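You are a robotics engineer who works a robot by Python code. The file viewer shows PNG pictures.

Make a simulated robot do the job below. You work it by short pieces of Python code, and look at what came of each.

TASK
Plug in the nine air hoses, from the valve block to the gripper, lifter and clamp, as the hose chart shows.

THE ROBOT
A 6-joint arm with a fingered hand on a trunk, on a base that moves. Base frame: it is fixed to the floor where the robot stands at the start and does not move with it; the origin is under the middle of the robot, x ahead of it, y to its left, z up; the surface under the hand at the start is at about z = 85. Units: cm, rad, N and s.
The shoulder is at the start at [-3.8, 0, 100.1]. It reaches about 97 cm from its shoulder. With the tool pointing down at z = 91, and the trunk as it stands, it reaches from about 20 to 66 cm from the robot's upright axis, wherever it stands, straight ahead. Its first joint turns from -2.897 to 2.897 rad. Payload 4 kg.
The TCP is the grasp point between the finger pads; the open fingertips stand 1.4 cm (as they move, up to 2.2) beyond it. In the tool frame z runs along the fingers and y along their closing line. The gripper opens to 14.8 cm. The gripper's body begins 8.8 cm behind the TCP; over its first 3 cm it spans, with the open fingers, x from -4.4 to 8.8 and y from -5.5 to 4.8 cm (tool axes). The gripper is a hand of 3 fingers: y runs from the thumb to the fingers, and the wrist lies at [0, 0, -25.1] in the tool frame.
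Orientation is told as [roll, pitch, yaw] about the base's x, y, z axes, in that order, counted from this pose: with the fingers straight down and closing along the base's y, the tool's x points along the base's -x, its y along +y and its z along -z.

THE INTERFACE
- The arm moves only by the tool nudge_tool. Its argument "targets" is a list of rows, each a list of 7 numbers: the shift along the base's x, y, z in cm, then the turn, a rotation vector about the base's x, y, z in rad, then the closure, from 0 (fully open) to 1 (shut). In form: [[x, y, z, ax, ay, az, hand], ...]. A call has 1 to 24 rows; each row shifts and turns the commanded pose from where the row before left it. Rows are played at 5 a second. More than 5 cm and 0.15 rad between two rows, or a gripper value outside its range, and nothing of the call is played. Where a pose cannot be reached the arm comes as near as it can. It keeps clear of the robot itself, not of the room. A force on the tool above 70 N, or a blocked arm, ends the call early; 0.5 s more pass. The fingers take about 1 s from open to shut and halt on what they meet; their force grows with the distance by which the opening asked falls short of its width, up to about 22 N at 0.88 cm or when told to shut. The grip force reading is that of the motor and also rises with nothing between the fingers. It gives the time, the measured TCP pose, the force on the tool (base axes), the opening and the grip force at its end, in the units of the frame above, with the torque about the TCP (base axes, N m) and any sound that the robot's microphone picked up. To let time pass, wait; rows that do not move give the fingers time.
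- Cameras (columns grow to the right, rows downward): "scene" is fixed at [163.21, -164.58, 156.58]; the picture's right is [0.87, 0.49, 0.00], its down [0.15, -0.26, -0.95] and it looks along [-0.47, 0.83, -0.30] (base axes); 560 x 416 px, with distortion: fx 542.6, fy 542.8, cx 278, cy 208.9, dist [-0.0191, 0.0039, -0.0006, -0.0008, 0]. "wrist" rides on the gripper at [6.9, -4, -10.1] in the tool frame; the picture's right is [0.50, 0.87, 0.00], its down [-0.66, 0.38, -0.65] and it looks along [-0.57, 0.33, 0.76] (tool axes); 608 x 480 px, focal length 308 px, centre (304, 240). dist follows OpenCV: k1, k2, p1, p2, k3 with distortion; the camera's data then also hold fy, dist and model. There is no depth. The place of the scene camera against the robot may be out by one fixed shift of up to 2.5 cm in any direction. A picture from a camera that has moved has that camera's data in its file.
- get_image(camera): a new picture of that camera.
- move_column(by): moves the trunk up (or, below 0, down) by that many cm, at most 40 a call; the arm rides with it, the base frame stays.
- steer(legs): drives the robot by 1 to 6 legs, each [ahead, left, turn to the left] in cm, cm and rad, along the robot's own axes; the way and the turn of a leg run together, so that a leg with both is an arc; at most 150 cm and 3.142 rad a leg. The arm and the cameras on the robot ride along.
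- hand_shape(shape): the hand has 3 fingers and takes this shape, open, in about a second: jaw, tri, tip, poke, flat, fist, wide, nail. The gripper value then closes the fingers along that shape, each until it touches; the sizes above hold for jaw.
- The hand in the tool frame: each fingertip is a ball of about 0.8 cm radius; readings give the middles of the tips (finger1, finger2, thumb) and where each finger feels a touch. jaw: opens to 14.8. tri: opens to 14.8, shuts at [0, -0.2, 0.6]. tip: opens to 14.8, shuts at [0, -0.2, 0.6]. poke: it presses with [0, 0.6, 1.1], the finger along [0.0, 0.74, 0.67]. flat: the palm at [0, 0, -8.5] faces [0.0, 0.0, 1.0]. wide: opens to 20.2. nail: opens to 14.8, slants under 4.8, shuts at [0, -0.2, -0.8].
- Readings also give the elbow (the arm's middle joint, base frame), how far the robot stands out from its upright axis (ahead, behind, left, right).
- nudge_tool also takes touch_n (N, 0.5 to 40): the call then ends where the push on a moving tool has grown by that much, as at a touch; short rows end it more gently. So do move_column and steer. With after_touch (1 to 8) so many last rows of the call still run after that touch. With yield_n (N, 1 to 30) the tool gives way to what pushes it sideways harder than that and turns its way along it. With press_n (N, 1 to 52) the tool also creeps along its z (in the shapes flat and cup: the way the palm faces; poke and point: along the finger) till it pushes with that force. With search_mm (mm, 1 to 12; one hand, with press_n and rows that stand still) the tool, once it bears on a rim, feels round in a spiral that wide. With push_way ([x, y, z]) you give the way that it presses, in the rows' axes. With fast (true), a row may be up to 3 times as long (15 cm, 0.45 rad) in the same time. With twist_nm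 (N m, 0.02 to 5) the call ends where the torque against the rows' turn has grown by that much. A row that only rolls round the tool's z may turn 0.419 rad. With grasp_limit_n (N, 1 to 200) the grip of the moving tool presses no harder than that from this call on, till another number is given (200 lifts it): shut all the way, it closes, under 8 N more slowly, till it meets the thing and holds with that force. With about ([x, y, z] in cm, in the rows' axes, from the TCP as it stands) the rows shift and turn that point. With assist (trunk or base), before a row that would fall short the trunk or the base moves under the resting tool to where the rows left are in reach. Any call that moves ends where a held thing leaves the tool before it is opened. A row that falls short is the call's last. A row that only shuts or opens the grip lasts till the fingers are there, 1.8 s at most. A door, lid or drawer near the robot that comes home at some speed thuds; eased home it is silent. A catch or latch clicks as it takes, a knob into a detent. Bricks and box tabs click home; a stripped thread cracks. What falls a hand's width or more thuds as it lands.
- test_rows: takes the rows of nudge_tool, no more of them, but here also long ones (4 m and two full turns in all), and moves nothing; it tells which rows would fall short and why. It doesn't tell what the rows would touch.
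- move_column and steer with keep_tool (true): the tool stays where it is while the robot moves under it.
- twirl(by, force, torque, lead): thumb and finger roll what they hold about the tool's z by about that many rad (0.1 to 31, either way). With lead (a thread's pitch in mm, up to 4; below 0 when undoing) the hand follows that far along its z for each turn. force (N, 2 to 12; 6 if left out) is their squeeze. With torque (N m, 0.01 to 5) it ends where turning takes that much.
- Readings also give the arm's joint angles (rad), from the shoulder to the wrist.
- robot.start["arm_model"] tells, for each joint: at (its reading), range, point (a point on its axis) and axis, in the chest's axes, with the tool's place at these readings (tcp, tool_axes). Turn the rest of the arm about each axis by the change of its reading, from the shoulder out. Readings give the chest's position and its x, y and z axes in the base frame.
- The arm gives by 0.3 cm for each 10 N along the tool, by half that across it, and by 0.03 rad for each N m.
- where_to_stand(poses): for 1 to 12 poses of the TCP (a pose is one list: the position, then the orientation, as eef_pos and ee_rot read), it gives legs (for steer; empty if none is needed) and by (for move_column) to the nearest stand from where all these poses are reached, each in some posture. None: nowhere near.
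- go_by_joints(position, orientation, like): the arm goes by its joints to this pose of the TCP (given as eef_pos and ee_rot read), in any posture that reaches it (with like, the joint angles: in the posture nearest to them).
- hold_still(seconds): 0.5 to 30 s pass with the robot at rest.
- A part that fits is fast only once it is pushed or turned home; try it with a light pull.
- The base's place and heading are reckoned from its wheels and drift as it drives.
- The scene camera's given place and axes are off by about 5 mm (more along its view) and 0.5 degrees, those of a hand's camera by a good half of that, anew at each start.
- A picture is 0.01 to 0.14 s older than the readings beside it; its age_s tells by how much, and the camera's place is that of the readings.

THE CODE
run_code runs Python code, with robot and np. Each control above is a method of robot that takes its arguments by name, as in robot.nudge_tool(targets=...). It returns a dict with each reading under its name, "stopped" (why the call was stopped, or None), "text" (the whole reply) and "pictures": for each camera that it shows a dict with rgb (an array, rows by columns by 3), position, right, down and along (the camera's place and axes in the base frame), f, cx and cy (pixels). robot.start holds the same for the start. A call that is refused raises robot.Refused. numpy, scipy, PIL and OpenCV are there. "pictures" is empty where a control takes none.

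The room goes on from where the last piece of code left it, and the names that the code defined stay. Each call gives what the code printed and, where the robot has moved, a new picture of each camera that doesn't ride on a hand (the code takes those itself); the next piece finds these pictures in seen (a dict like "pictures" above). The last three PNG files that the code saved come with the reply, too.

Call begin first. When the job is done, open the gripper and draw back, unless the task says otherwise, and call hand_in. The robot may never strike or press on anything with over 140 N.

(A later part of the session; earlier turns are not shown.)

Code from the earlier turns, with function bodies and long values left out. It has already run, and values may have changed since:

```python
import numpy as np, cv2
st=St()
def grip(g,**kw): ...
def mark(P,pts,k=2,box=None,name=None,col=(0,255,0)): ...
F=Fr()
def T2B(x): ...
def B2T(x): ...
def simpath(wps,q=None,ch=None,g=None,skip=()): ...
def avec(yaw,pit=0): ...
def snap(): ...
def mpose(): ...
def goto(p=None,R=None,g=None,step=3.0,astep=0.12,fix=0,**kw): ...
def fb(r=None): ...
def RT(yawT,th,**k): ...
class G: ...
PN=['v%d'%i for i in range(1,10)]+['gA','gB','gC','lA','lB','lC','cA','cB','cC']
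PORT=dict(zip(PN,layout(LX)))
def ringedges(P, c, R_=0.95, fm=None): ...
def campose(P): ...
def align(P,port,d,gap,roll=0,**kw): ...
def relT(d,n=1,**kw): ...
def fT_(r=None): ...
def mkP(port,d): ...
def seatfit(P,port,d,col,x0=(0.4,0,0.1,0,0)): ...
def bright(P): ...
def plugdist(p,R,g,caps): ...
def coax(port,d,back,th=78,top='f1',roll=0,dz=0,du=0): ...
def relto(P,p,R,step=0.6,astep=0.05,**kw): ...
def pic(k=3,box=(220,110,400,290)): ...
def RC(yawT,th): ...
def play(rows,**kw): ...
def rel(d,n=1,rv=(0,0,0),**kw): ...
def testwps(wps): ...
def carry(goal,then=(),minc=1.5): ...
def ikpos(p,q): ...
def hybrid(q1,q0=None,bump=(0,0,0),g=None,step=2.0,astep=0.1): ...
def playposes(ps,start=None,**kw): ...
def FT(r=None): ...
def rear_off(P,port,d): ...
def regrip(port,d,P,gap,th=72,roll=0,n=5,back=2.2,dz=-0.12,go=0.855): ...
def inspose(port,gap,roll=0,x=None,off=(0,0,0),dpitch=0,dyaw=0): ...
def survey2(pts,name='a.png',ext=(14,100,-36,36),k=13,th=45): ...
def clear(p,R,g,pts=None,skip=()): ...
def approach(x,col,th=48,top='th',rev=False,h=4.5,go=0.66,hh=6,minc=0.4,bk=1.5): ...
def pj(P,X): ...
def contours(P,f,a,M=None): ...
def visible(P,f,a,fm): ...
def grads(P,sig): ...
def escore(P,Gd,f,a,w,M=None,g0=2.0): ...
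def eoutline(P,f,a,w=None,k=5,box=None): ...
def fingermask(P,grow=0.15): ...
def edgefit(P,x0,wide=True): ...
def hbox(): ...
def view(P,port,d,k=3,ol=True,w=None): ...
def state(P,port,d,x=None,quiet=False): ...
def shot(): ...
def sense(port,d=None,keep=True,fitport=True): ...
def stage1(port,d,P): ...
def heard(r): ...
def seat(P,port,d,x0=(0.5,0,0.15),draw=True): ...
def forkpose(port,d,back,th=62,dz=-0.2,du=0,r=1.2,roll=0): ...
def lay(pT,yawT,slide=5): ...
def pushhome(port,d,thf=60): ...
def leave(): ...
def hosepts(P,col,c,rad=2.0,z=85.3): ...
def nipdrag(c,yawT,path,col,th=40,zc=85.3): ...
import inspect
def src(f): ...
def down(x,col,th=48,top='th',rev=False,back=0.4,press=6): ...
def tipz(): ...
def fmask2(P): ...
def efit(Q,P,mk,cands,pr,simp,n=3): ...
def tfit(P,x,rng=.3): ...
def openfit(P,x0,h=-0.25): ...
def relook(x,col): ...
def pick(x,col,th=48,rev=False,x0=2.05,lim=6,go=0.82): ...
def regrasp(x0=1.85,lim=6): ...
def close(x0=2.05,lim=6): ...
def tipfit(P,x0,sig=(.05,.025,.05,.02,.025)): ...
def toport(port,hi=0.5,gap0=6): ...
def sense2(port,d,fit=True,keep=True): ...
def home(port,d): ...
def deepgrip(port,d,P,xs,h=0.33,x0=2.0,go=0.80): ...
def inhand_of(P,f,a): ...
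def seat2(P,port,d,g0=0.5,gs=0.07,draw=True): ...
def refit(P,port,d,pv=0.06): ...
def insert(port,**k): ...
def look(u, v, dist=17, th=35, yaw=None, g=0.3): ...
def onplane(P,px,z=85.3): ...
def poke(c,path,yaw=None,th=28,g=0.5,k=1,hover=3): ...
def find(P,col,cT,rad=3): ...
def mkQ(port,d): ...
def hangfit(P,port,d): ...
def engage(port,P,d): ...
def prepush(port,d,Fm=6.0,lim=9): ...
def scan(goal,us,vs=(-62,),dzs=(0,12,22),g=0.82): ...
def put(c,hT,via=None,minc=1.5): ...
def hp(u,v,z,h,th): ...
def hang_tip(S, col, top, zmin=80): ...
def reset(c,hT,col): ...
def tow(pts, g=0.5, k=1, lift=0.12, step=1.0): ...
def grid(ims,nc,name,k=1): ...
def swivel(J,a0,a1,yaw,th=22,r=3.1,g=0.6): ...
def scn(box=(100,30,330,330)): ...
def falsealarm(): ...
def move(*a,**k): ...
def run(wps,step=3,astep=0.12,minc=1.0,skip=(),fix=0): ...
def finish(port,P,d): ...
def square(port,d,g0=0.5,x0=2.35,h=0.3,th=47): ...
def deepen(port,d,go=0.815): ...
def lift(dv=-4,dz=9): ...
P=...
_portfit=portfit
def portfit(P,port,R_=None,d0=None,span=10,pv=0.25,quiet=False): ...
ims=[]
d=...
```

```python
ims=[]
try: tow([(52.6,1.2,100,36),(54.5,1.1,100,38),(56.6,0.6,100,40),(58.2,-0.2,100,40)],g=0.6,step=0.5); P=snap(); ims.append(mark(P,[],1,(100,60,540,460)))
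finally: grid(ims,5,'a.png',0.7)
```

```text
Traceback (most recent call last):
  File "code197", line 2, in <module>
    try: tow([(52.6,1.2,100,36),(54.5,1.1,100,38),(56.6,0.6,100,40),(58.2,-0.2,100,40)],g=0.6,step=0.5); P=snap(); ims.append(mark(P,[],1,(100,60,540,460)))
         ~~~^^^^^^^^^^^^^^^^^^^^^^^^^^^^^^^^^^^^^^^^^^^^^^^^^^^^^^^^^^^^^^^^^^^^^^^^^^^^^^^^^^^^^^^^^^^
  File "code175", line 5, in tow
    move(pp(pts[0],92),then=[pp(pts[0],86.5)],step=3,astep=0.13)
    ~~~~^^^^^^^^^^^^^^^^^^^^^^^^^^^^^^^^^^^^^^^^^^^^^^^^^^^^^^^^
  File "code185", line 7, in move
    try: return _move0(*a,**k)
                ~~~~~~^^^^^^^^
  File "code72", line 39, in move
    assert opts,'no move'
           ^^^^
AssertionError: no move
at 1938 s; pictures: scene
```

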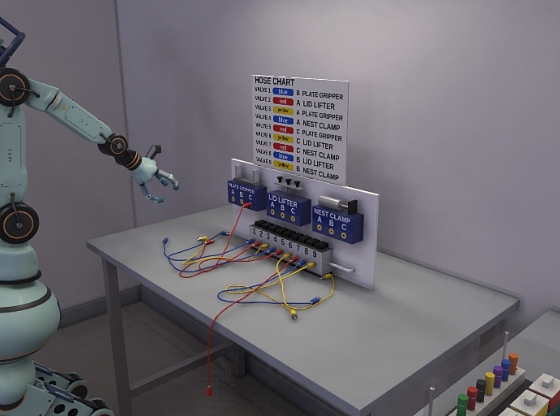

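```python
def RK(yaw,th,k): return RT(yaw+180,-th,top=['f1','f2','th'][k])
def tow(pts,g=0.6,k=1,lift=0.12,step=1.0,hov=90.5,keep=True):
    grip(g); t=np.mean([np.array(rel([0,0,0],1)['fingertips'][k]) for i in range(2)],0)
    def pp(q,z): R=RK(q[2],q[3],k); return T2B([q[0],q[1],z])-R@t,R
    ph,R0=pp(pts[0],hov); ph=ph-F.R@avec(np.radians(pts[0][2]))*(3 if pts[0][1]>-6 else 0)
    print([clear(*pp(q,86),g,None,('table',)) for q in pts],clear(ph,R0,g))
    move((ph,R0),then=[pp(pts[0],87.5)]+[pp(q,86.0) for q in pts],step=3,astep=0.13)
    sp=simpath([pp(q,86.0) for q in pts],skip=('table',)); print(sp); assert sp['err']<0.3 and sp['margin']>0.03 and sp['cl'][0]>1 and sp['maxstep']<0.7
    run([pp(pts[0],88.5),pp(pts[0],87.2)],minc=0.1,fix=1,skip=('table',),step=1.5)
    P=snap(); ims.append(mark(P,[T2B([pts[0][0],pts[0][1],85.3])],1,(100,60,540,460)))
    r=rel([0,0,-2.0],7,touch_n=1.5); dz=(mpose()[0]-pp(pts[0],85.8)[0]); print('touch',dz.round(2),r['force'],r.get('touch'))
    assert dz[2]<0.3,'on something'
    z=85.8+dz[2]+lift
    for i,q in enumerate(pts[1:]):
        r=goto(*pp(q,z),step=step,astep=0.06); print(FT().round(1),r['stopped'],(mpose()[0]-pp(q,z)[0]).round(2)); assert not r['stopped']
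        if keep or i==len(pts)-2: ims.append(mark(snap(),[],1,(100,60,540,460)))
    dl=np.array(pts[-1][:2],float)-pts[-2][:2]; dl/=np.linalg.norm(dl); relT([-0.6*dl[0],-0.6*dl[1],0.3],1); rel([0,0,2],2); relT([0,-4 if pts[-1][1]>-6 else 0,4],3)
ims=[]
try: tow([(52.6,1.2,100,32),(54.5,1.1,100,32),(56.6,0.6,100,32),(58.2,-0.2,100,32)],g=0.62,k=2,step=0.5); P=snap(); ims.append(mark(P,[],1,(100,60,540,460)))
finally: grid(ims,5,'a.png',0.7)
```

```text
[(4.03, 'prox1', 'grip'), (4.1, 'prox1', 'grip'), (4.43, 'prox1', 'grip'), (4.25, 'kn1', 'valve')] (3.28, 'kn1', 'grip')
move [ 0.2   0.41  1.76 -2.43 -0.36  2.15] (3.21, 'kn1', 'grip') (0, 0, 0) cost 4.3 up -0.7
{'q': array([ 0.29,  0.54,  1.67, -2.27, -0.37,  1.92]), 'maxstep': 0.03, 'margin': 0.45, 'err': 0.01, 'min5': 0.31, 'cl': (3.01, 'kn1', 'grip')}
touch [-0.03 -0.05  0.06] [-0.1, 0.7, 0.6] [None, None, [0.1, -3.8, 1.5]]
[-0.4  0.2  0.9] None [-0.08  0.03  0.02]
[-0.9  0.2  1.8] None [ 0.03 -0.09  0.02]
[-0.6  1.   1.9] None [-0.02 -0.03 -0.06]
at 1953 s; pictures: scene, a.png
```

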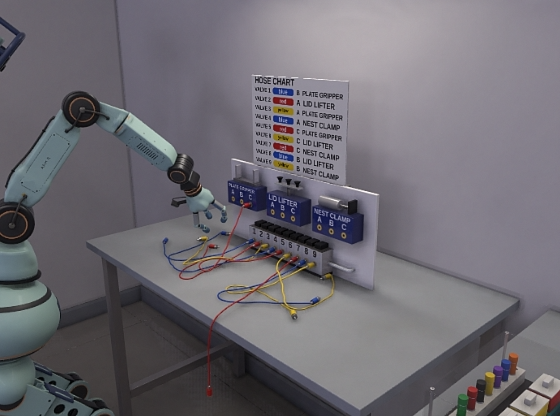

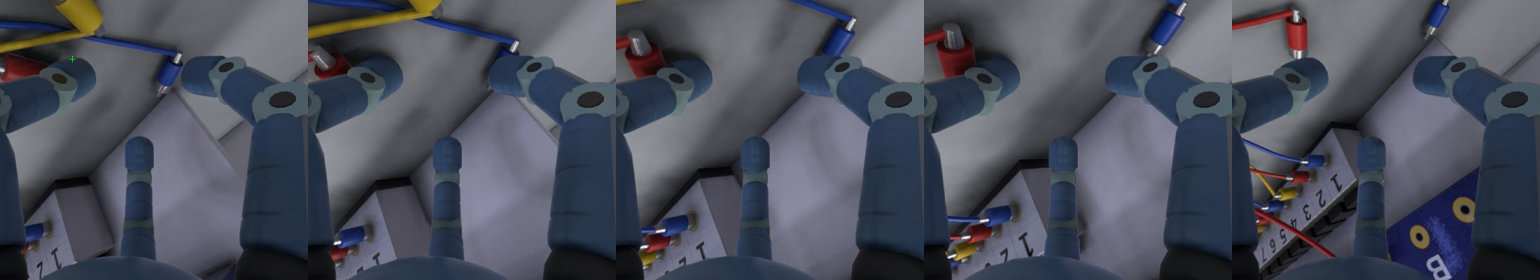

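```python
relT([0,-8,6],3)
Ps=survey2([(53,-14,104)],ext=(40,72,-18,14),k=24)
x=find(Ps[0],'r',(56.5,-2),3)
```

```text
move [ 0.17 -0.17  2.35 -1.86 -0.01 -2.3 ] (12.2, 'tip1', 'grip') (0, 0, 0) cost 6.1 up -0.71
b T [ 42.12 -11.76] yawT 135.5 e 0.036
T [58.2 -2.3] yawT 33.2 e 1.227
at 1963 s; pictures: scene, a.png
```

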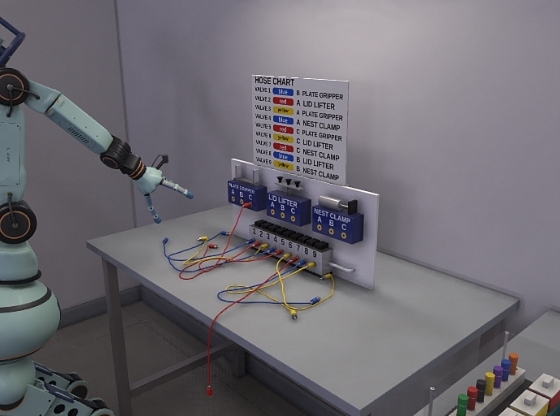

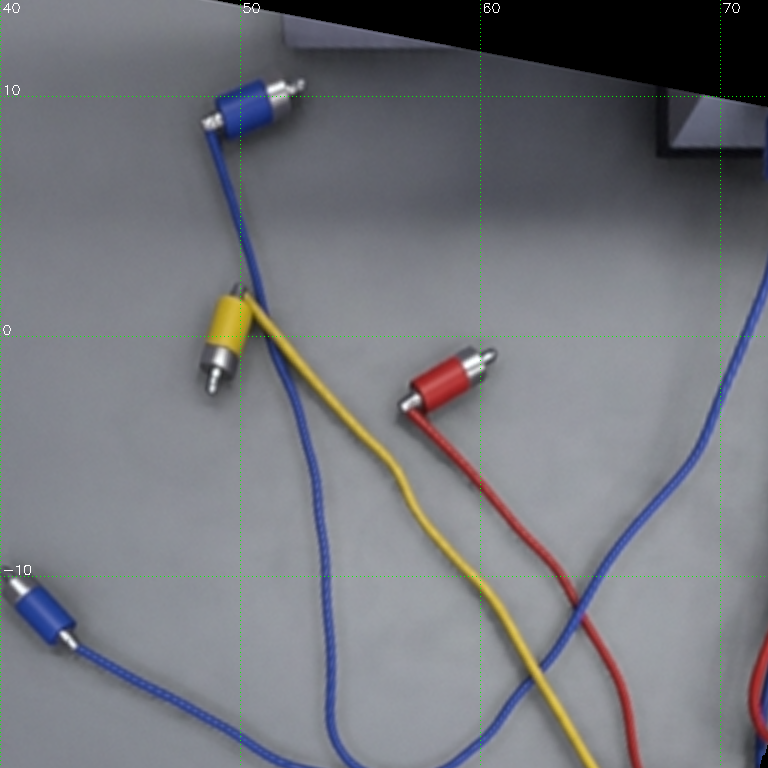

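```python
exec(inspect.getsource(square).replace("R=RT(90,th,top='th'); o,B=handframe()","G.th=th; R=RT(90,th,top='th'); o,B=handframe()").replace('h=0.3,','h=0.38,'))
ims=[]
try: x,e=approach(x,'r',th=44); pick(x,'r',th=44)
finally: grid(ims,4,'a.png')
```

```text
move [-0.14  0.34  1.9  -1.21  0.76 -1.09] (8.38, 'tip0', 'table') (0, 0, 0) cost 4.0 up -0.71
T [58.29 -2.51] yawT 31.9 e 0.021
T [58.3  -2.54] yawT 31.6 e 1.414
  hover fit [-0.03  0.11 -0.03] 1.22
  touch at [-0.12  0.01  0.36] None
  touch at [-0.02 -0.04  0.17] None
  open fit [ 1.98 -0.12 -0.25 -0.01 -0.  ] 1.35
  closed 1.57 3.8 [-0.4 -0.8  3. ] [ 0.02 -0.03 -0.12]
r [1.544 1.369 0.99 ] z [0.58 0.51 0.52] w 1.13 gf 3.1 F [0.3, 0.7, 0.4] touch [[0.8, 0.65, 0.78], [-0.74, 0.65, 0.5], [0.14, -0.49, 0.83]] [] None
   inhand [ 2.179 -0.008  0.112 -0.063  0.02 ] 69
Traceback (most recent call last):
  File "code200", line 3, in <module>
    try: x,e=approach(x,'r',th=44); pick(x,'r',th=44)
                                    ~~~~^^^^^^^^^^^^^
  File "code124", line 41, in pick
    close(x0,lim)
    ~~~~~^^^^^^^^
  File "code126", line 12, in close
    assert r['finger_force']>2 and G.x[2]>-0.2 and G.s>70,'no hold'
           ^^^^^^^^^^^^^^^^^^^^^^^^^^^^^^^^^^^^^^^^^^^^^^
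AssertionError: no hold
at 1986 s; pictures: scene, a.png
```

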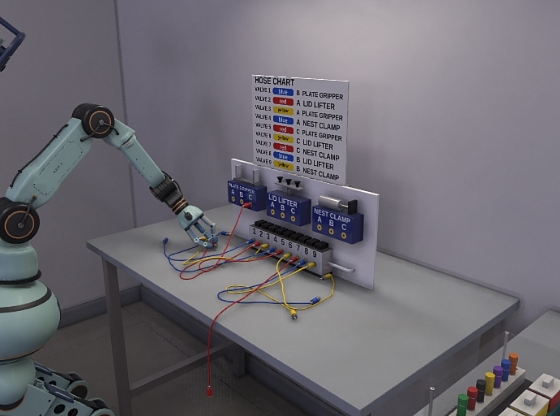

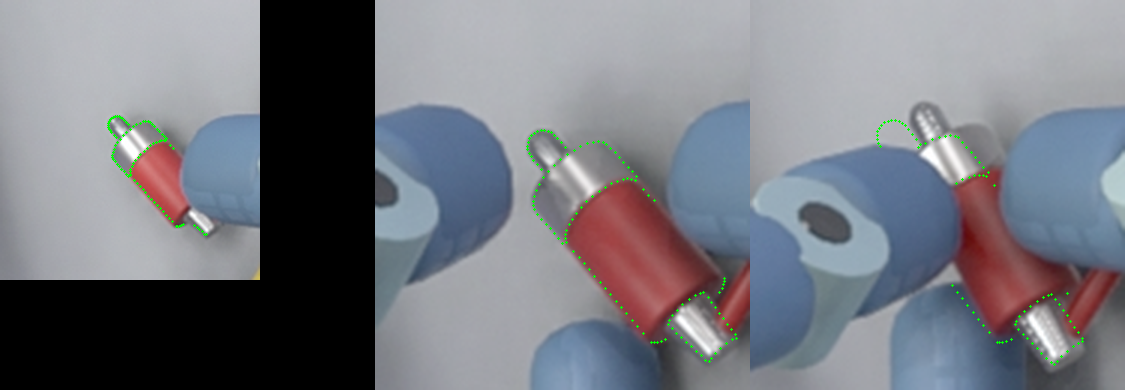

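```python
ims=[]
try:
    rel([0,0,1.3],2); fb()
    move(hp(58.5,-1,88.3,125,44),step=0.5,astep=0.06,minc=0.8); fb()
    G.x=np.array([2.4,0,0,0,0.1]); reset((58.0,-0.3),125,'r')
finally: grid(ims,4,'a.png')
```

```text
r [1.544 1.475 0.99 ] z [0.58 0.65 0.52] w 1.14 gf 2.7 F [0.3, -0.3, -0.5] touch [[0.8, 0.53, 0.77], [-0.69, 0.67, 0.54], [0.18, -0.54, 1.05]] [] None
move [ 0.46  0.57  1.72 -1.83 -0.76 -2.11] (1.87, 'cam', 'gC') (0, 0, 0) cost 3.7 up -0.72
STOP stopped in row 6: the held thing left the tool; the commanded pose is now the measured one
Traceback (most recent call last):
  File "code201", line 4, in <module>
    move(hp(58.5,-1,88.3,125,44),step=0.5,astep=0.06,minc=0.8); fb()
    ~~~~^^^^^^^^^^^^^^^^^^^^^^^^^^^^^^^^^^^^^^^^^^^^^^^^^^^^^^
  File "code185", line 7, in move
    try: return _move0(*a,**k)
                ~~~~~~^^^^^^^^
  File "code72", line 42, in move
    playposes(ps)
    ~~~~~~~~~^^^^
  File "code72", line 27, in playposes
    r=play(rows,**kw); assert not r['stopped'],r['stopped']; return r
                              ^^^^^^^^^^^^^^^^
AssertionError: stopped in row 6: the held thing left the tool; the commanded pose is now the measured one
at 1989 s; pictures: scene
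```

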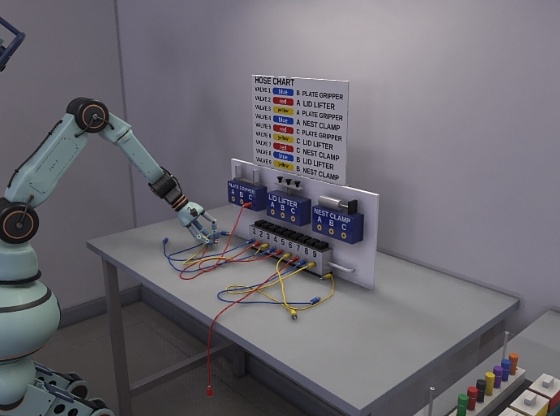

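```python
ims=[]; fb(); P=pic(2,(170,80,450,340)); print(B2T(mpose()[0])); grid(ims,4,'a.png')
```

```text
r [1.538 1.503 1.31 ] z [0.7  0.53 0.6 ] w 1.11 gf 0.1 F [-0.8, 0.7, 1.1] touch [[0.76, 0.83, 0.9], [-0.74, 0.84, 0.53], None] [] stopped in row 6: the held thing left the tool; the commanded pose is now the measured one
[58.33  -2.476 88.788]
at 1989 s; pictures: a.png
```

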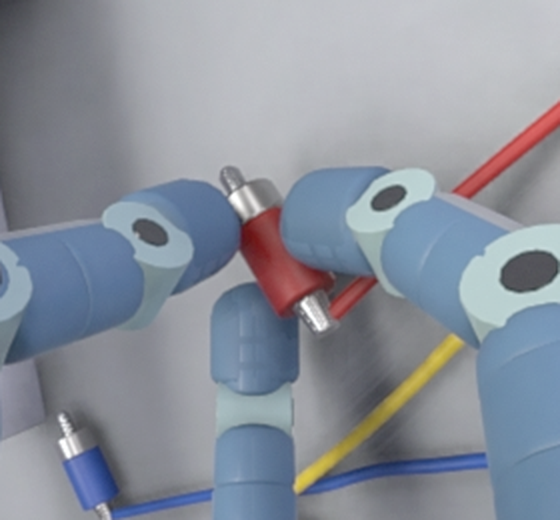

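```python
ims=[]
try:
    grip(1.0,grasp_limit_n=4); fb(); pic(2,(170,80,450,340))
    assert st.r['finger_force']>2 and st.r['gripper_width']>0.5
    move(hp(58,-1.5,88.0,112,44),step=0.5,astep=0.06,minc=0.8); fb(); pic(2,(170,80,450,340))
    G.x=np.array([2.4,0,0,0,0.1]); reset((57.5,-0.8),112,'r')
finally: grid(ims,3,'a.png',0.8)
```

```text
r [1.418 1.462 0.662] z [0.59 0.66 0.51] w 0.7 gf 3.9 F [-0.1, 0.7, -0.9] touch [[0.7, 0.74, 0.7], [-0.74, 0.79, 0.56], [-0.03, -0.02, 0.82]] [] None
move [ 0.41  0.5   1.87 -1.57 -0.58 -2.17] (2.38, 'tip1', 'table') (0, 0, 0) cost 2.7 up -0.72
r [1.418 1.462 0.613] z [0.59 0.66 0.42] w 0.71 gf 4.0 F [0.2, 0.7, 0.3] touch [[0.69, 0.67, 0.67], [-0.68, 0.81, 0.8], [0.05, -0.03, 0.85]] [] None
down [ 0.06 -0.03  0.37]
T [57.41 -0.48] yawT 106.6 e 1.213
move [ 0.44  0.39  2.02 -1.34 -0.59 -2.33] (3.75, 'tip0', 'table') (0, 0, 0) cost 0.8 up -0.67
T [57.49 -0.53] yawT 110.1 e 0.031
T [57.53 -0.52] yawT 108.4 e 1.396
  hover fit [-0.02 -0.01 -0.03] 1.24
  touch at [-0.16  0.15  0.14] [None, [-1.7, 1.49, 1.4], None]
  open fit [ 1.82 -0.08 -0.27 -0.02 -0.01] 1.22
  closed 1.63 3.7 [-0.   0.1  0.6] [-0.04 -0.   -0.09]
r [1.545 1.455 1.1  ] z [0.49 0.55 0.43] w 1.61 gf 5.4 F [-0.5, -0.7, -0.1] touch [[0.76, 0.61, 0.59], [-0.72, 0.53, 0.46], None] [] None
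   inhand [ 2.228 -0.029 -0.04  -0.042  0.026] 113
at 2015 s; pictures: scene, a.png
```

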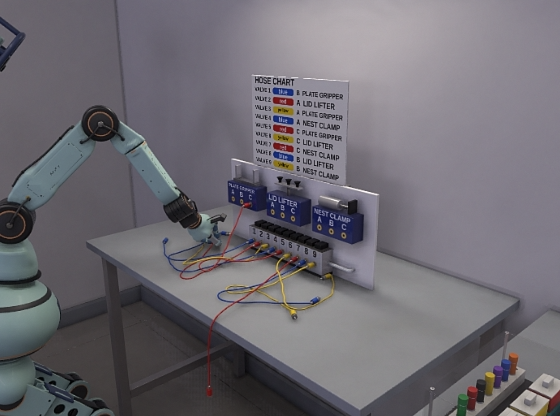

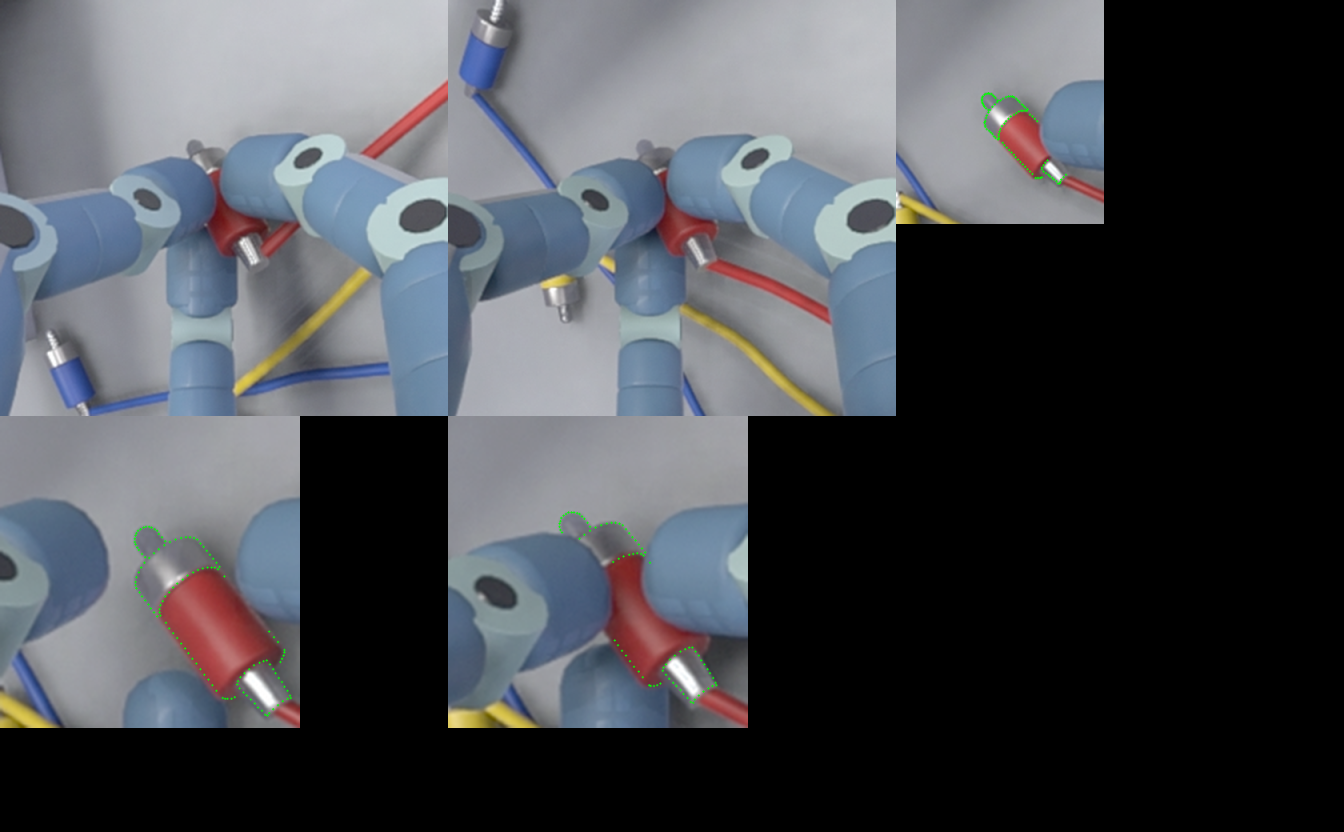

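```python
def close(x0=2.05,lim=5):
    for i in range(5):
        rel([0,0,0],2)
        if FT()[2]>6: break
        rel([0,0,-0.15 if FT()[2]>2 else -0.25],1)
    f0=FT()[2]
    r=grip(0.885,grasp_limit_n=4)
    if r['finger_force']<1: r=grip(0.91)
    if r['finger_force']<1: r=grip(0.93)
    print('  closed',r['gripper_width'],r['finger_force'],round(f0,1),FT().round(1),(mpose()[0]-G.pg).round(2))
    for i in range(3):
        rel([0,0,-0.15],1); rel([0,0,0],2)
        if FT()[2]>4: break
    r=grip(min(1.0,max(0.93,1-(r['gripper_width']-0.7)/14.8)),grasp_limit_n=lim); print('  pressed',FT().round(1),(mpose()[0]-G.pg).round(2))
    r=rel([0,0,1.3],4); fb(); G.x=np.array([2.1,0,0.08,0,0]); shot()
    assert r['finger_force']>2 and G.x[2]>-0.2 and G.s>70,'no hold'
ims=[]
try: regrasp(1.9,5)
finally: grid(ims,3,'a.png')
```

```text
open fit [ 2.26  0.02 -0.1  -0.04  0.02] 1.19
  closed 1.6 4.3 8.8 [ 0.4 -0.6  4.2] [-0.16  0.37 -0.27]
  pressed [ 0.9 -0.6  6.9] [-0.3   0.4  -0.45]
r [1.341 1.369 1.14 ] z [0.51 0.54 0.37] w 1.58 gf 4.6 F [-0.6, -0.5, 0.5] touch [[0.68, 0.52, 0.47], [-0.67, 0.61, 0.47], [-0.07, -0.53, 0.74]] [] None
   inhand [ 2.08  -0.006 -0.004 -0.01  -0.01 ] 99
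at 2027 s; pictures: scene, a.png
```

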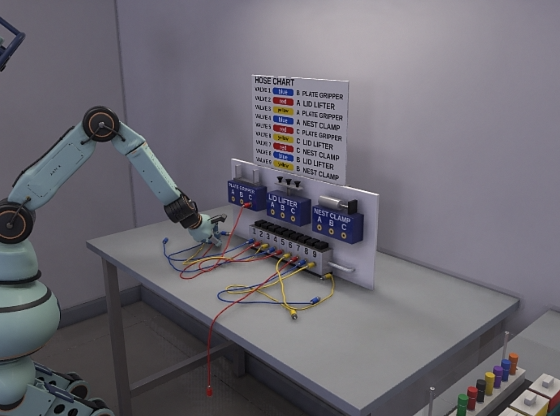

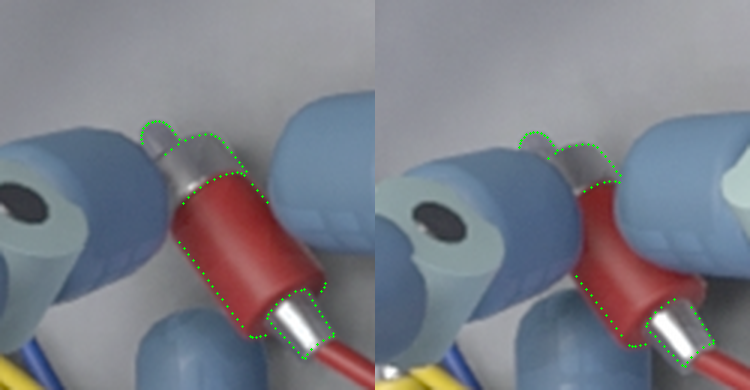

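```python
ims=[]
try:
    lift(-5,6); move(hp(63,-13,100,100,50),step=1.5); ims.append(scn((130,150,360,340))); fb()
    move(hp(79,-12,102,92,50),step=1.5); ims.append(scn((130,150,360,340))); fb(); shot()
    assert G.x[2]>-0.2
    P,d=toport('lA',hi=0.0); ims.append(mark(bright(P),[],1,(120,20,500,410)))
finally: grid(ims,3,'a.png')
```

```text
move [ 0.65  0.1   2.22 -1.52 -0.68 -2.17] (7.72, 'tip0', 'table') (0, 0, 0) cost 0.9 up -0.64
r [1.341 1.369 1.12 ] z [0.51 0.54 0.35] w 1.59 gf 4.8 F [0.7, -0.6, -0.4] touch [[0.74, 0.47, 0.51], [-0.7, 0.65, 0.52], None] [] None
move [ 0.88  0.3   1.88 -1.74 -0.78 -1.93] (13.91, 'tip2', 'gC') (0, 0, 0) cost 1.3 up -0.64
r [1.341 1.369 1.12 ] z [0.51 0.54 0.35] w 1.59 gf 4.7 F [0.1, 0.6, 0.0] touch [[0.72, 0.57, 0.46], [-0.69, 0.59, 0.52], None] [] None
   inhand [ 2.043 -0.022  0.115 -0.018 -0.034] 89
move [ 0.73  0.47  1.57 -1.84 -0.67 -1.69] (5.79, 'tip2', 'lift') (0, 0, 0) cost 1.2 up -0.64
r [1.341 1.369 1.12 ] z [0.51 0.54 0.35] w 1.59 gf 5.1 F [-0.2, -0.6, -0.8] touch [[0.65, 0.6, 0.51], [-0.67, 0.58, 0.46], None] [] None
   inhand [ 2.077 -0.011 -0.    -0.02  -0.004] 99
   port lA d [0.169 0.092 0.205] R 0.95 {'lA': 36, 'lB': 36} rms 0.009
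   gap 2.68 tip 0.07 -0.14 rear 0.02 -0.18 yaw -0.9 pitch 0.7 | d [0.17 0.09 0.21] x [ 2.07 -0.02  0.01 -0.04  0.01] s 98 F [ 0.6 -0.6 -0.3]
at 2038 s; pictures: scene, a.png
```

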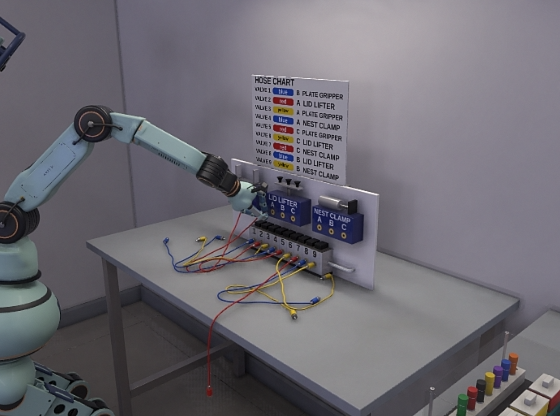

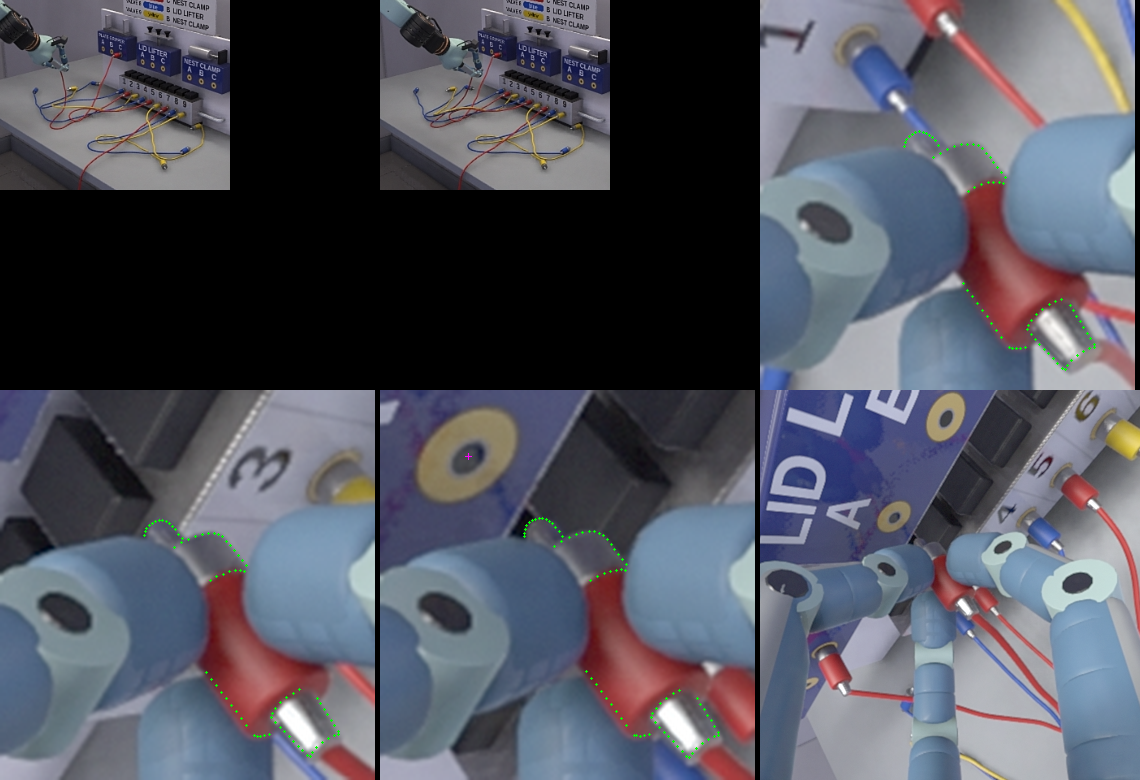

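```python
ims=[]
try: d=finish('lA',P,d)
finally: grid(ims,4,'a.png',0.8)
```

```text
gap 1.91 tip 0.05 0.05 rear 0.05 0.05 yaw -0.1 pitch 0.0 | d [0.18 0.17 0.23] x [ 2.07 -0.01  0.02 -0.04  0.  ] s 82 F [ 0.2 -0.1 -0.6]
   gap 1.34 tip -0.02 -0.02 rear -0.02 -0.00 yaw -0.0 pitch -0.4 | d [0.2  0.14 0.23] x [ 2.07 -0.01  0.02 -0.04  0.  ] s 82 F [-0.2 -0.3 -0.8]
   gap 0.73 tip 0.02 -0.08 rear 0.03 -0.05 yaw 0.0 pitch -0.4 | d [0.19 0.16 0.24] x [ 2.07 -0.01  0.02 -0.04  0.  ] s 82 F [-0.3 -1.  -0.1]
   gap 0.66 tip -0.01 -0.05 rear -0.01 -0.03 yaw -0.1 pitch -0.3 | d [0.22 0.15 0.16] x [ 2.07 -0.01  0.02 -0.04  0.  ] s 82 F [-0.1 -3.7  0.4]
   prepush [[-0.1, -4.4, 0.6], [-0.7, -4.8, 0.5], [-0.9, -6.2, 0.8]]
   gap 0.45 tip 0.08 0.13 rear 0.09 -0.09 yaw 0.2 pitch 3.9 | d [0.22 0.15 0.16] x [ 1.93 -0.   -0.02 -0.03  0.08] s 77 F [-0.9 -6.2  0.8]
   seat lA: gap 0.56 yaw 1.8 pitch 5.7 off -0.03 0.03 score 130/105 inhand [ 2.32 -0.05 -0.14 -0.    0.09]
   seat lA: gap 0.58 yaw 2.4 pitch 3.4 off -0.03 -0.01 score 123/94 inhand [ 2.39 -0.03  0.41  0.04  0.  ]
r [1.439 1.387 1.39 ] z [0.49 0.48 0.44] w 1.52 gf 9.2 F [-0.4, 0.1, 2.3] touch [[0.73, 0.55, 0.47], [-0.79, 0.56, 0.43], [-0.01, -1.03, 0.97]] [] None
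   gap 0.57 tip -0.09 0.09 rear -0.04 -0.05 yaw 0.9 pitch 2.6 | d [0.27 0.11 0.1 ] x [ 2.31  0.01  0.42  0.01 -0.01] s 88 F [-0.5  0.2  0.9]
   push [[-1, -1, 3], [0, -5, 2], [0, -8, 2], [-1, -11, 2], [-1, -9, 1], ['heard: snap']] [0.07 0.83 0.26] None
   pull [-0.1, 3.0]
   seat lA: gap 0.12 yaw 0.9 pitch -0.2 off -0.05 0.03 score 115/88
['gC', 'lA', 'v1', 'v2', 'v3', 'v4', 'v5', 'v6', 'v7', 'v8', 'v9']
at 2066 s; pictures: scene, a.png
```

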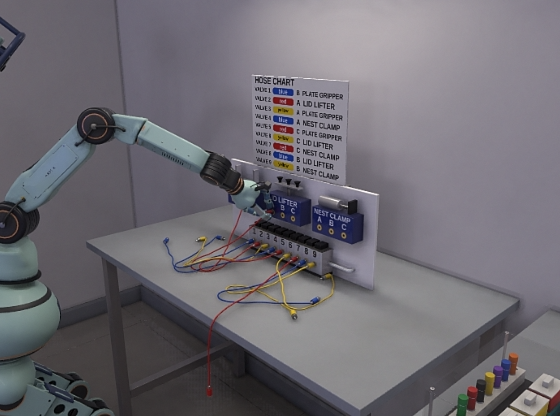

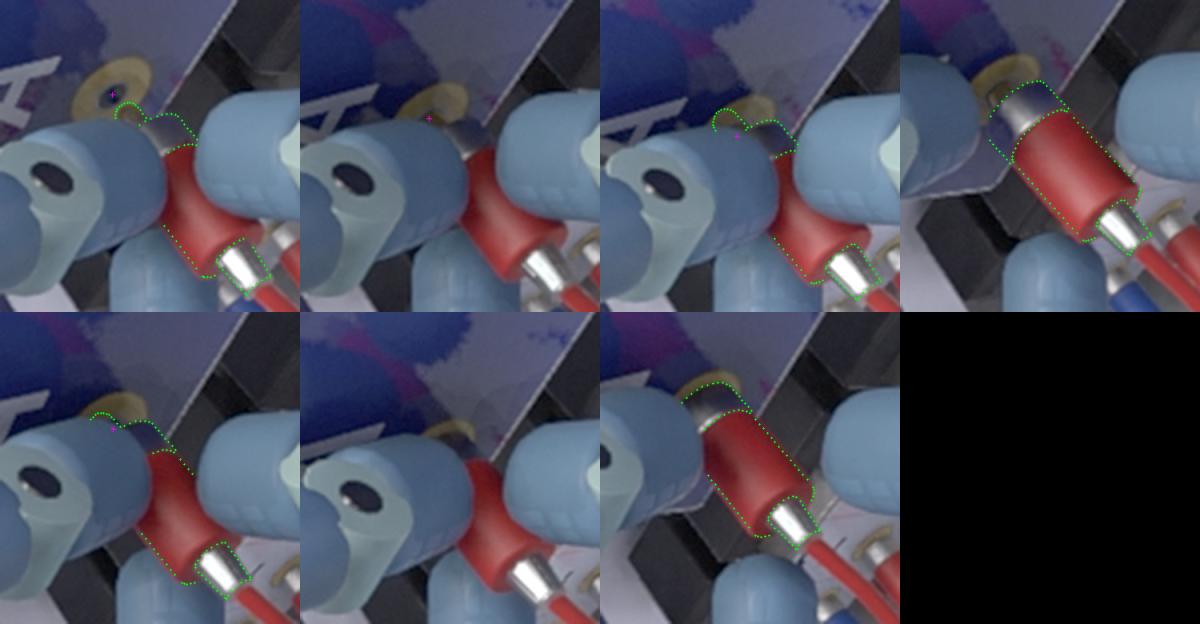

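```python
leave(); relT([0,-7,2],3)
Ps=survey2([(62,-17,108),(48,-12,105)],ext=(34,90,-34,16),k=20)
```

```text
move [ 0.39 -0.24  2.29 -2.85 -0.15 -1.28] (14.29, 'tip2', 'ltop') (0, 0, 0) cost 3.3 up -0.7
move [ 0.06 -0.15  2.29  0.12  0.04  1.99] (13.12, 'tip1', 'table') (0, 0, 0) cost 6.8 up -0.66
b T [ 42.28 -11.63] yawT 137.1 e 0.043
at 2084 s; pictures: scene, a.png
```

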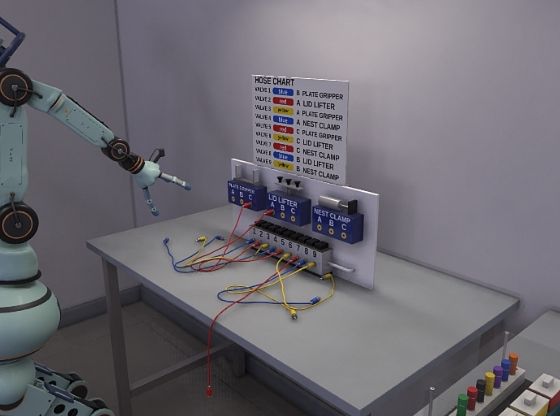

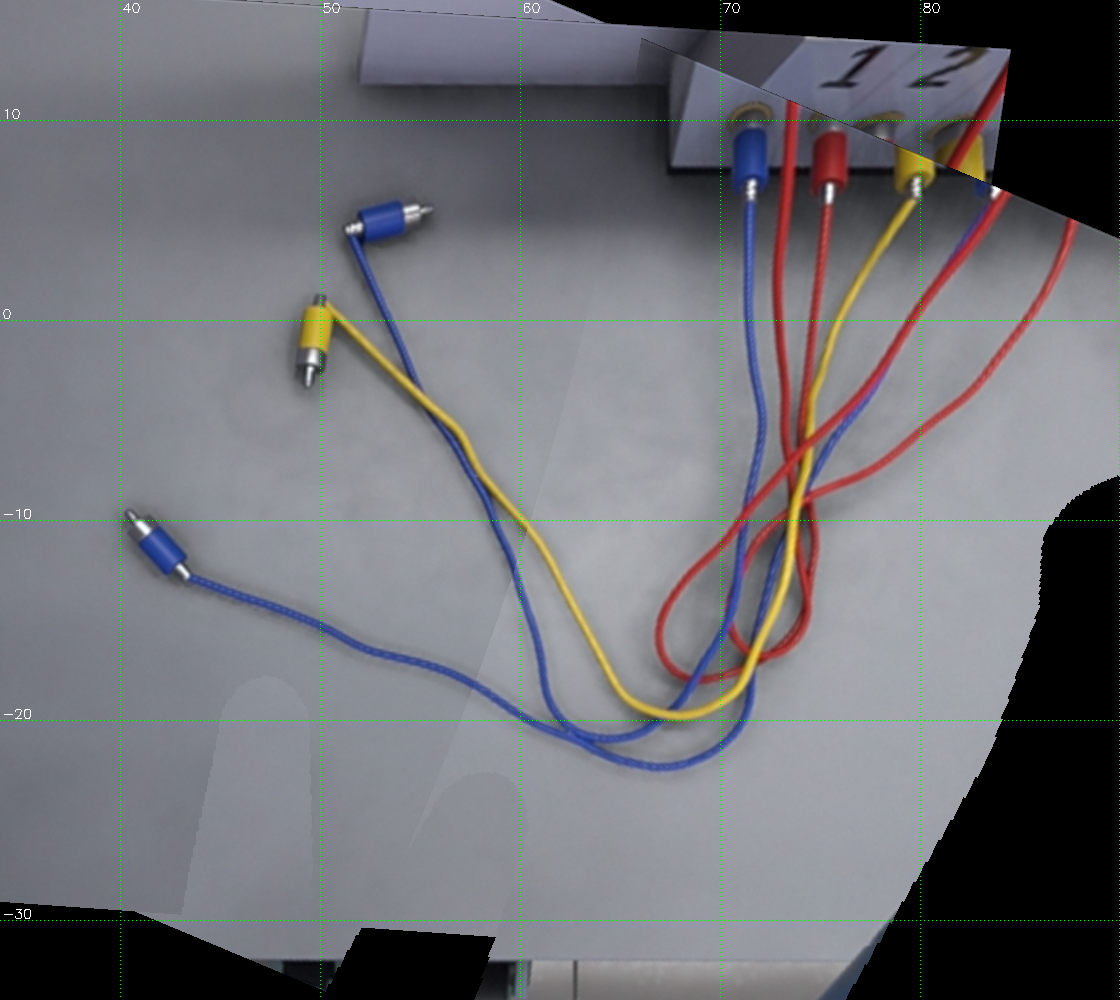

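```python
def arc(J,A0,A1,r,yaw,th,drift=(0,0)):
    n=max(3,int(abs(A1-A0)/25)+2); return [(J[0]+r*np.cos(a)+drift[0]*t,J[1]+r*np.sin(a)+drift[1]*t,yaw,th) for t,a in zip(np.linspace(0,1,n),np.radians(np.linspace(A0,A1,n)))]
ims=[]
try: tow(arc((50,1),-68,-205,3.2,112,24,(-1.2,0.8)),g=0.6,k=1,step=0.4); P=snap(); ims.append(mark(P,[],1,(100,60,540,460)))
finally: grid(ims,4,'a.png',0.7)
```

```text
[(5.33, 'prox0', 'grip'), (6.05, 'prox0', 'grip'), (6.36, 'kn0', 'panel'), (5.64, 'kn0', 'panel'), (4.74, 'kn0', 'panel'), (3.71, 'kn0', 'panel'), (2.59, 'kn0', 'panel')] (4.48, 'kn0', 'grip')
move [0.2  0.4  1.71 0.51 0.56 1.11] (4.41, 'kn0', 'grip') (0, 0, 0) cost 3.2 up -0.75
{'q': array([0.06, 0.63, 1.43, 0.36, 0.55, 1.37]), 'maxstep': 0.06, 'margin': 0.87, 'err': 0.01, 'min5': 0.48, 'cl': (2.59, 'kn0', 'panel')}
touch [ 0.05 -0.   -0.03] [-0.2, 0.2, 0.7] [None, [-3.26, 1.78, 1.51], None]
[-0.7  0.5  0. ] None [-0.04  0.02  0.05]
[ 0.6 -0.3 -0.4] None [-0.01  0.06 -0.01]
[-0.3 -0.6  0.3] None [-0.08  0.   -0.03]
[ 0.1 -0.2 -0.3] None [ 0.04  0.05 -0.04]
[0.1 0.1 0.2] None [ 0.02 -0.1  -0.06]
[0.2 0.7 0.1] None [-0.08 -0.03 -0.05]
at 2103 s; pictures: scene, a.png
```

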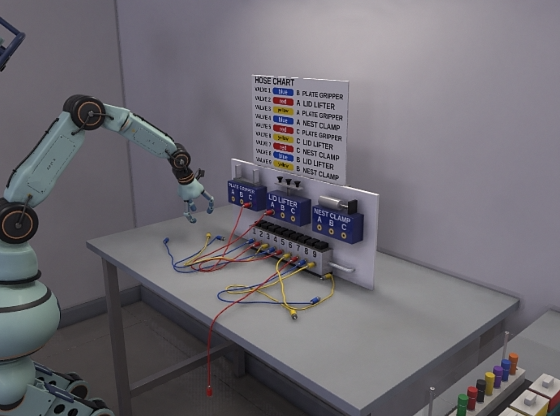

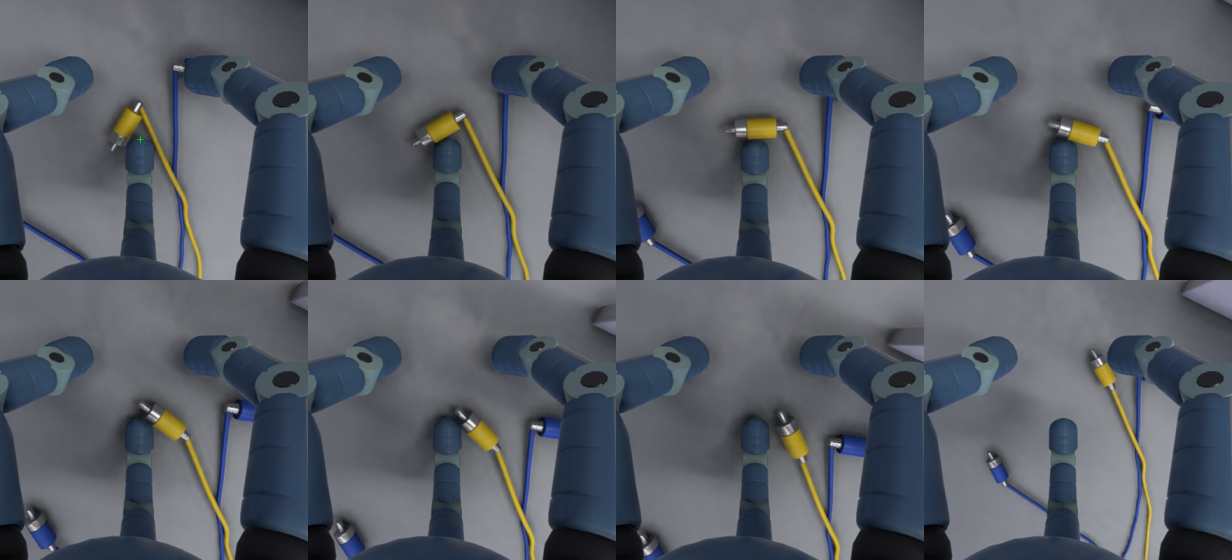

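```python
relT([0,-6,5],3)
Ps=survey2([(49,-11,103)],ext=(36,68,-16,14),k=24)
x=find(Ps[0],'y',(48.8,2.6),3); xb=find(Ps[0],'b',(53,4.8),3)
```

```text
move [ 0.08 -0.09  2.29  2.71  0.02 -0.6 ] (9.82, 'kn0', 'grip') (0, 0, 0) cost 5.7 up -0.68
POSTURE DIFFERS [ 0.08  -0.091  2.288  2.361  0.019 -0.257] [ 0.079 -0.089  2.285  2.707  0.016 -0.6  ]
b T [ 42.28 -11.64] yawT 136.7 e 0.047
y T [48.57  2.8 ] yawT 141.0 e 0.015
T [48.56  2.82] yawT 142.0 e 0.92
T [53.21  4.44] yawT 29.5 e 0.731
at 2109 s; pictures: scene, a.png
```

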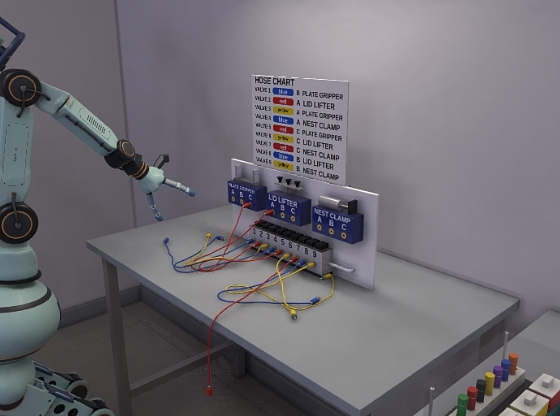

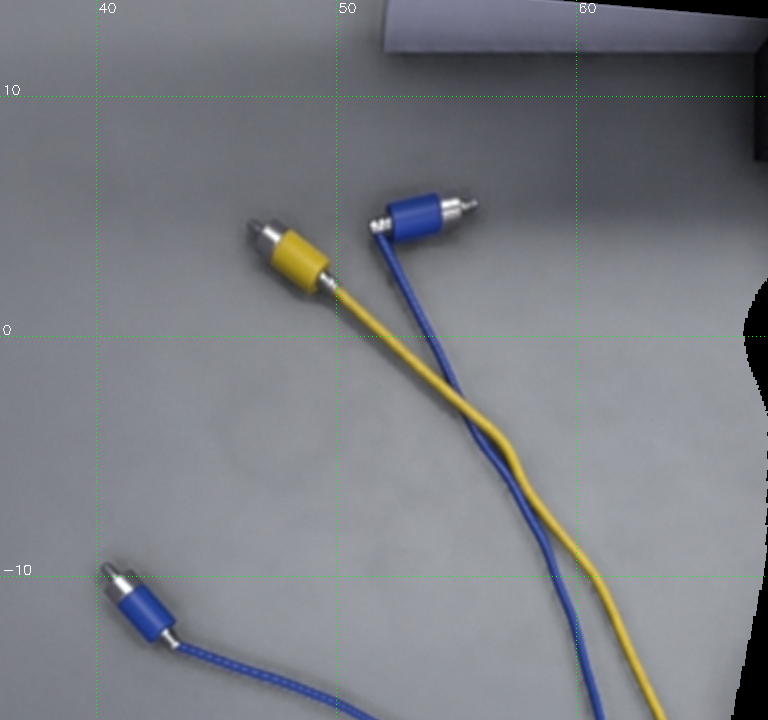

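```python
ims=[]
try: tow([(51.9,1.5,118,26),(49.5,-0.5,118,26),(46.5,-2.5,118,26)],g=0.6,k=1,step=0.5,keep=False); P=snap(); ims.append(mark(P,[],1,(100,60,540,460)))
finally: grid(ims,4,'b.png',0.8)
relT([0,-3,5],3)
Ps=survey2([(47,-11,103)],ext=(36,68,-16,14),k=20)
```

```text
[(2.31, 'base0', 'grip'), (5.22, 'kn0', 'panel'), (7.57, 'kn0', 'panel')] (1.18, 'kn0', 'grip')
Traceback (most recent call last):
  File "code210", line 2, in <module>
    try: tow([(51.9,1.5,118,26),(49.5,-0.5,118,26),(46.5,-2.5,118,26)],g=0.6,k=1,step=0.5,keep=False); P=snap(); ims.append(mark(P,[],1,(100,60,540,460)))
         ~~~^^^^^^^^^^^^^^^^^^^^^^^^^^^^^^^^^^^^^^^^^^^^^^^^^^^^^^^^^^^^^^^^^^^^^^^^^^^^^^^^^^^^^^^^^
  File "code198", line 7, in tow
    move((ph,R0),then=[pp(pts[0],87.5)]+[pp(q,86.0) for q in pts],step=3,astep=0.13)
    ~~~~^^^^^^^^^^^^^^^^^^^^^^^^^^^^^^^^^^^^^^^^^^^^^^^^^^^^^^^^^^^^^^^^^^^^^^^^^^^^
  File "code185", line 7, in move
    try: return _move0(*a,**k)
                ~~~~~~^^^^^^^^
  File "code72", line 39, in move
    assert opts,'no move'
           ^^^^
AssertionError: no move
at 2111 s; pictures: scene
```

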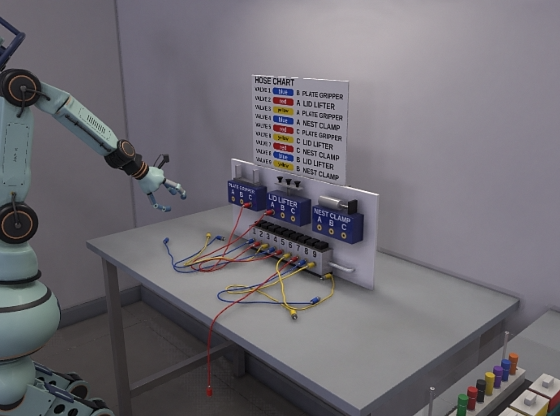

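```python
ims=[]
try: tow([(51.9,1.5,105,30),(49.5,-0.5,105,30),(46.5,-2.5,105,30)],g=0.62,k=2,step=0.5,keep=False)
finally: grid(ims,4,'b.png',0.6)
relT([0,-5,5],3)
Ps=survey2([(47,-11,103)],ext=(36,68,-16,14),k=20)
```

```text
[(3.39, 'base1', 'grip'), (5.61, 'prox1', 'grip'), (8.23, 'kn1', 'grip')] (2.38, 'kn1', 'grip')
move [ 0.2   0.43  1.7   0.64  0.44 -1.  ] (2.29, 'kn1', 'grip') (0, 0, 0) cost 4.2 up -0.71
{'q': array([ 0.08,  0.47,  1.8 ,  0.74,  0.28, -1.03]), 'maxstep': 0.03, 'margin': 0.77, 'err': 0.0, 'min5': 0.28, 'cl': (2.31, 'kn1', 'grip')}
touch [-0.05 -0.04  0.08] [0.9, -0.3, 1.8] [None, None, [0.04, -3.84, 1.5]]
[ 0.2 -0.3  0.5] None [0.02 0.11 0.03]
[-0.3  0.   0.4] None [ 0.05 -0.12  0.06]
move [ 0.04 -0.09  2.29 -0.1  -0.02  2.2 ] (11.52, 'tip2', 'table') (0, 0, 0) cost 4.7 up -0.71
POSTURE DIFFERS [ 0.035 -0.098  2.288  0.29  -0.012  1.813] [ 0.038 -0.093  2.29  -0.101 -0.016  2.203]
b T [ 42.3  -11.57] yawT 136.1 e 0.043
y T [44.38 -3.07] yawT 164.5 e 0.01
at 2136 s; pictures: scene, b.png, a.png
```

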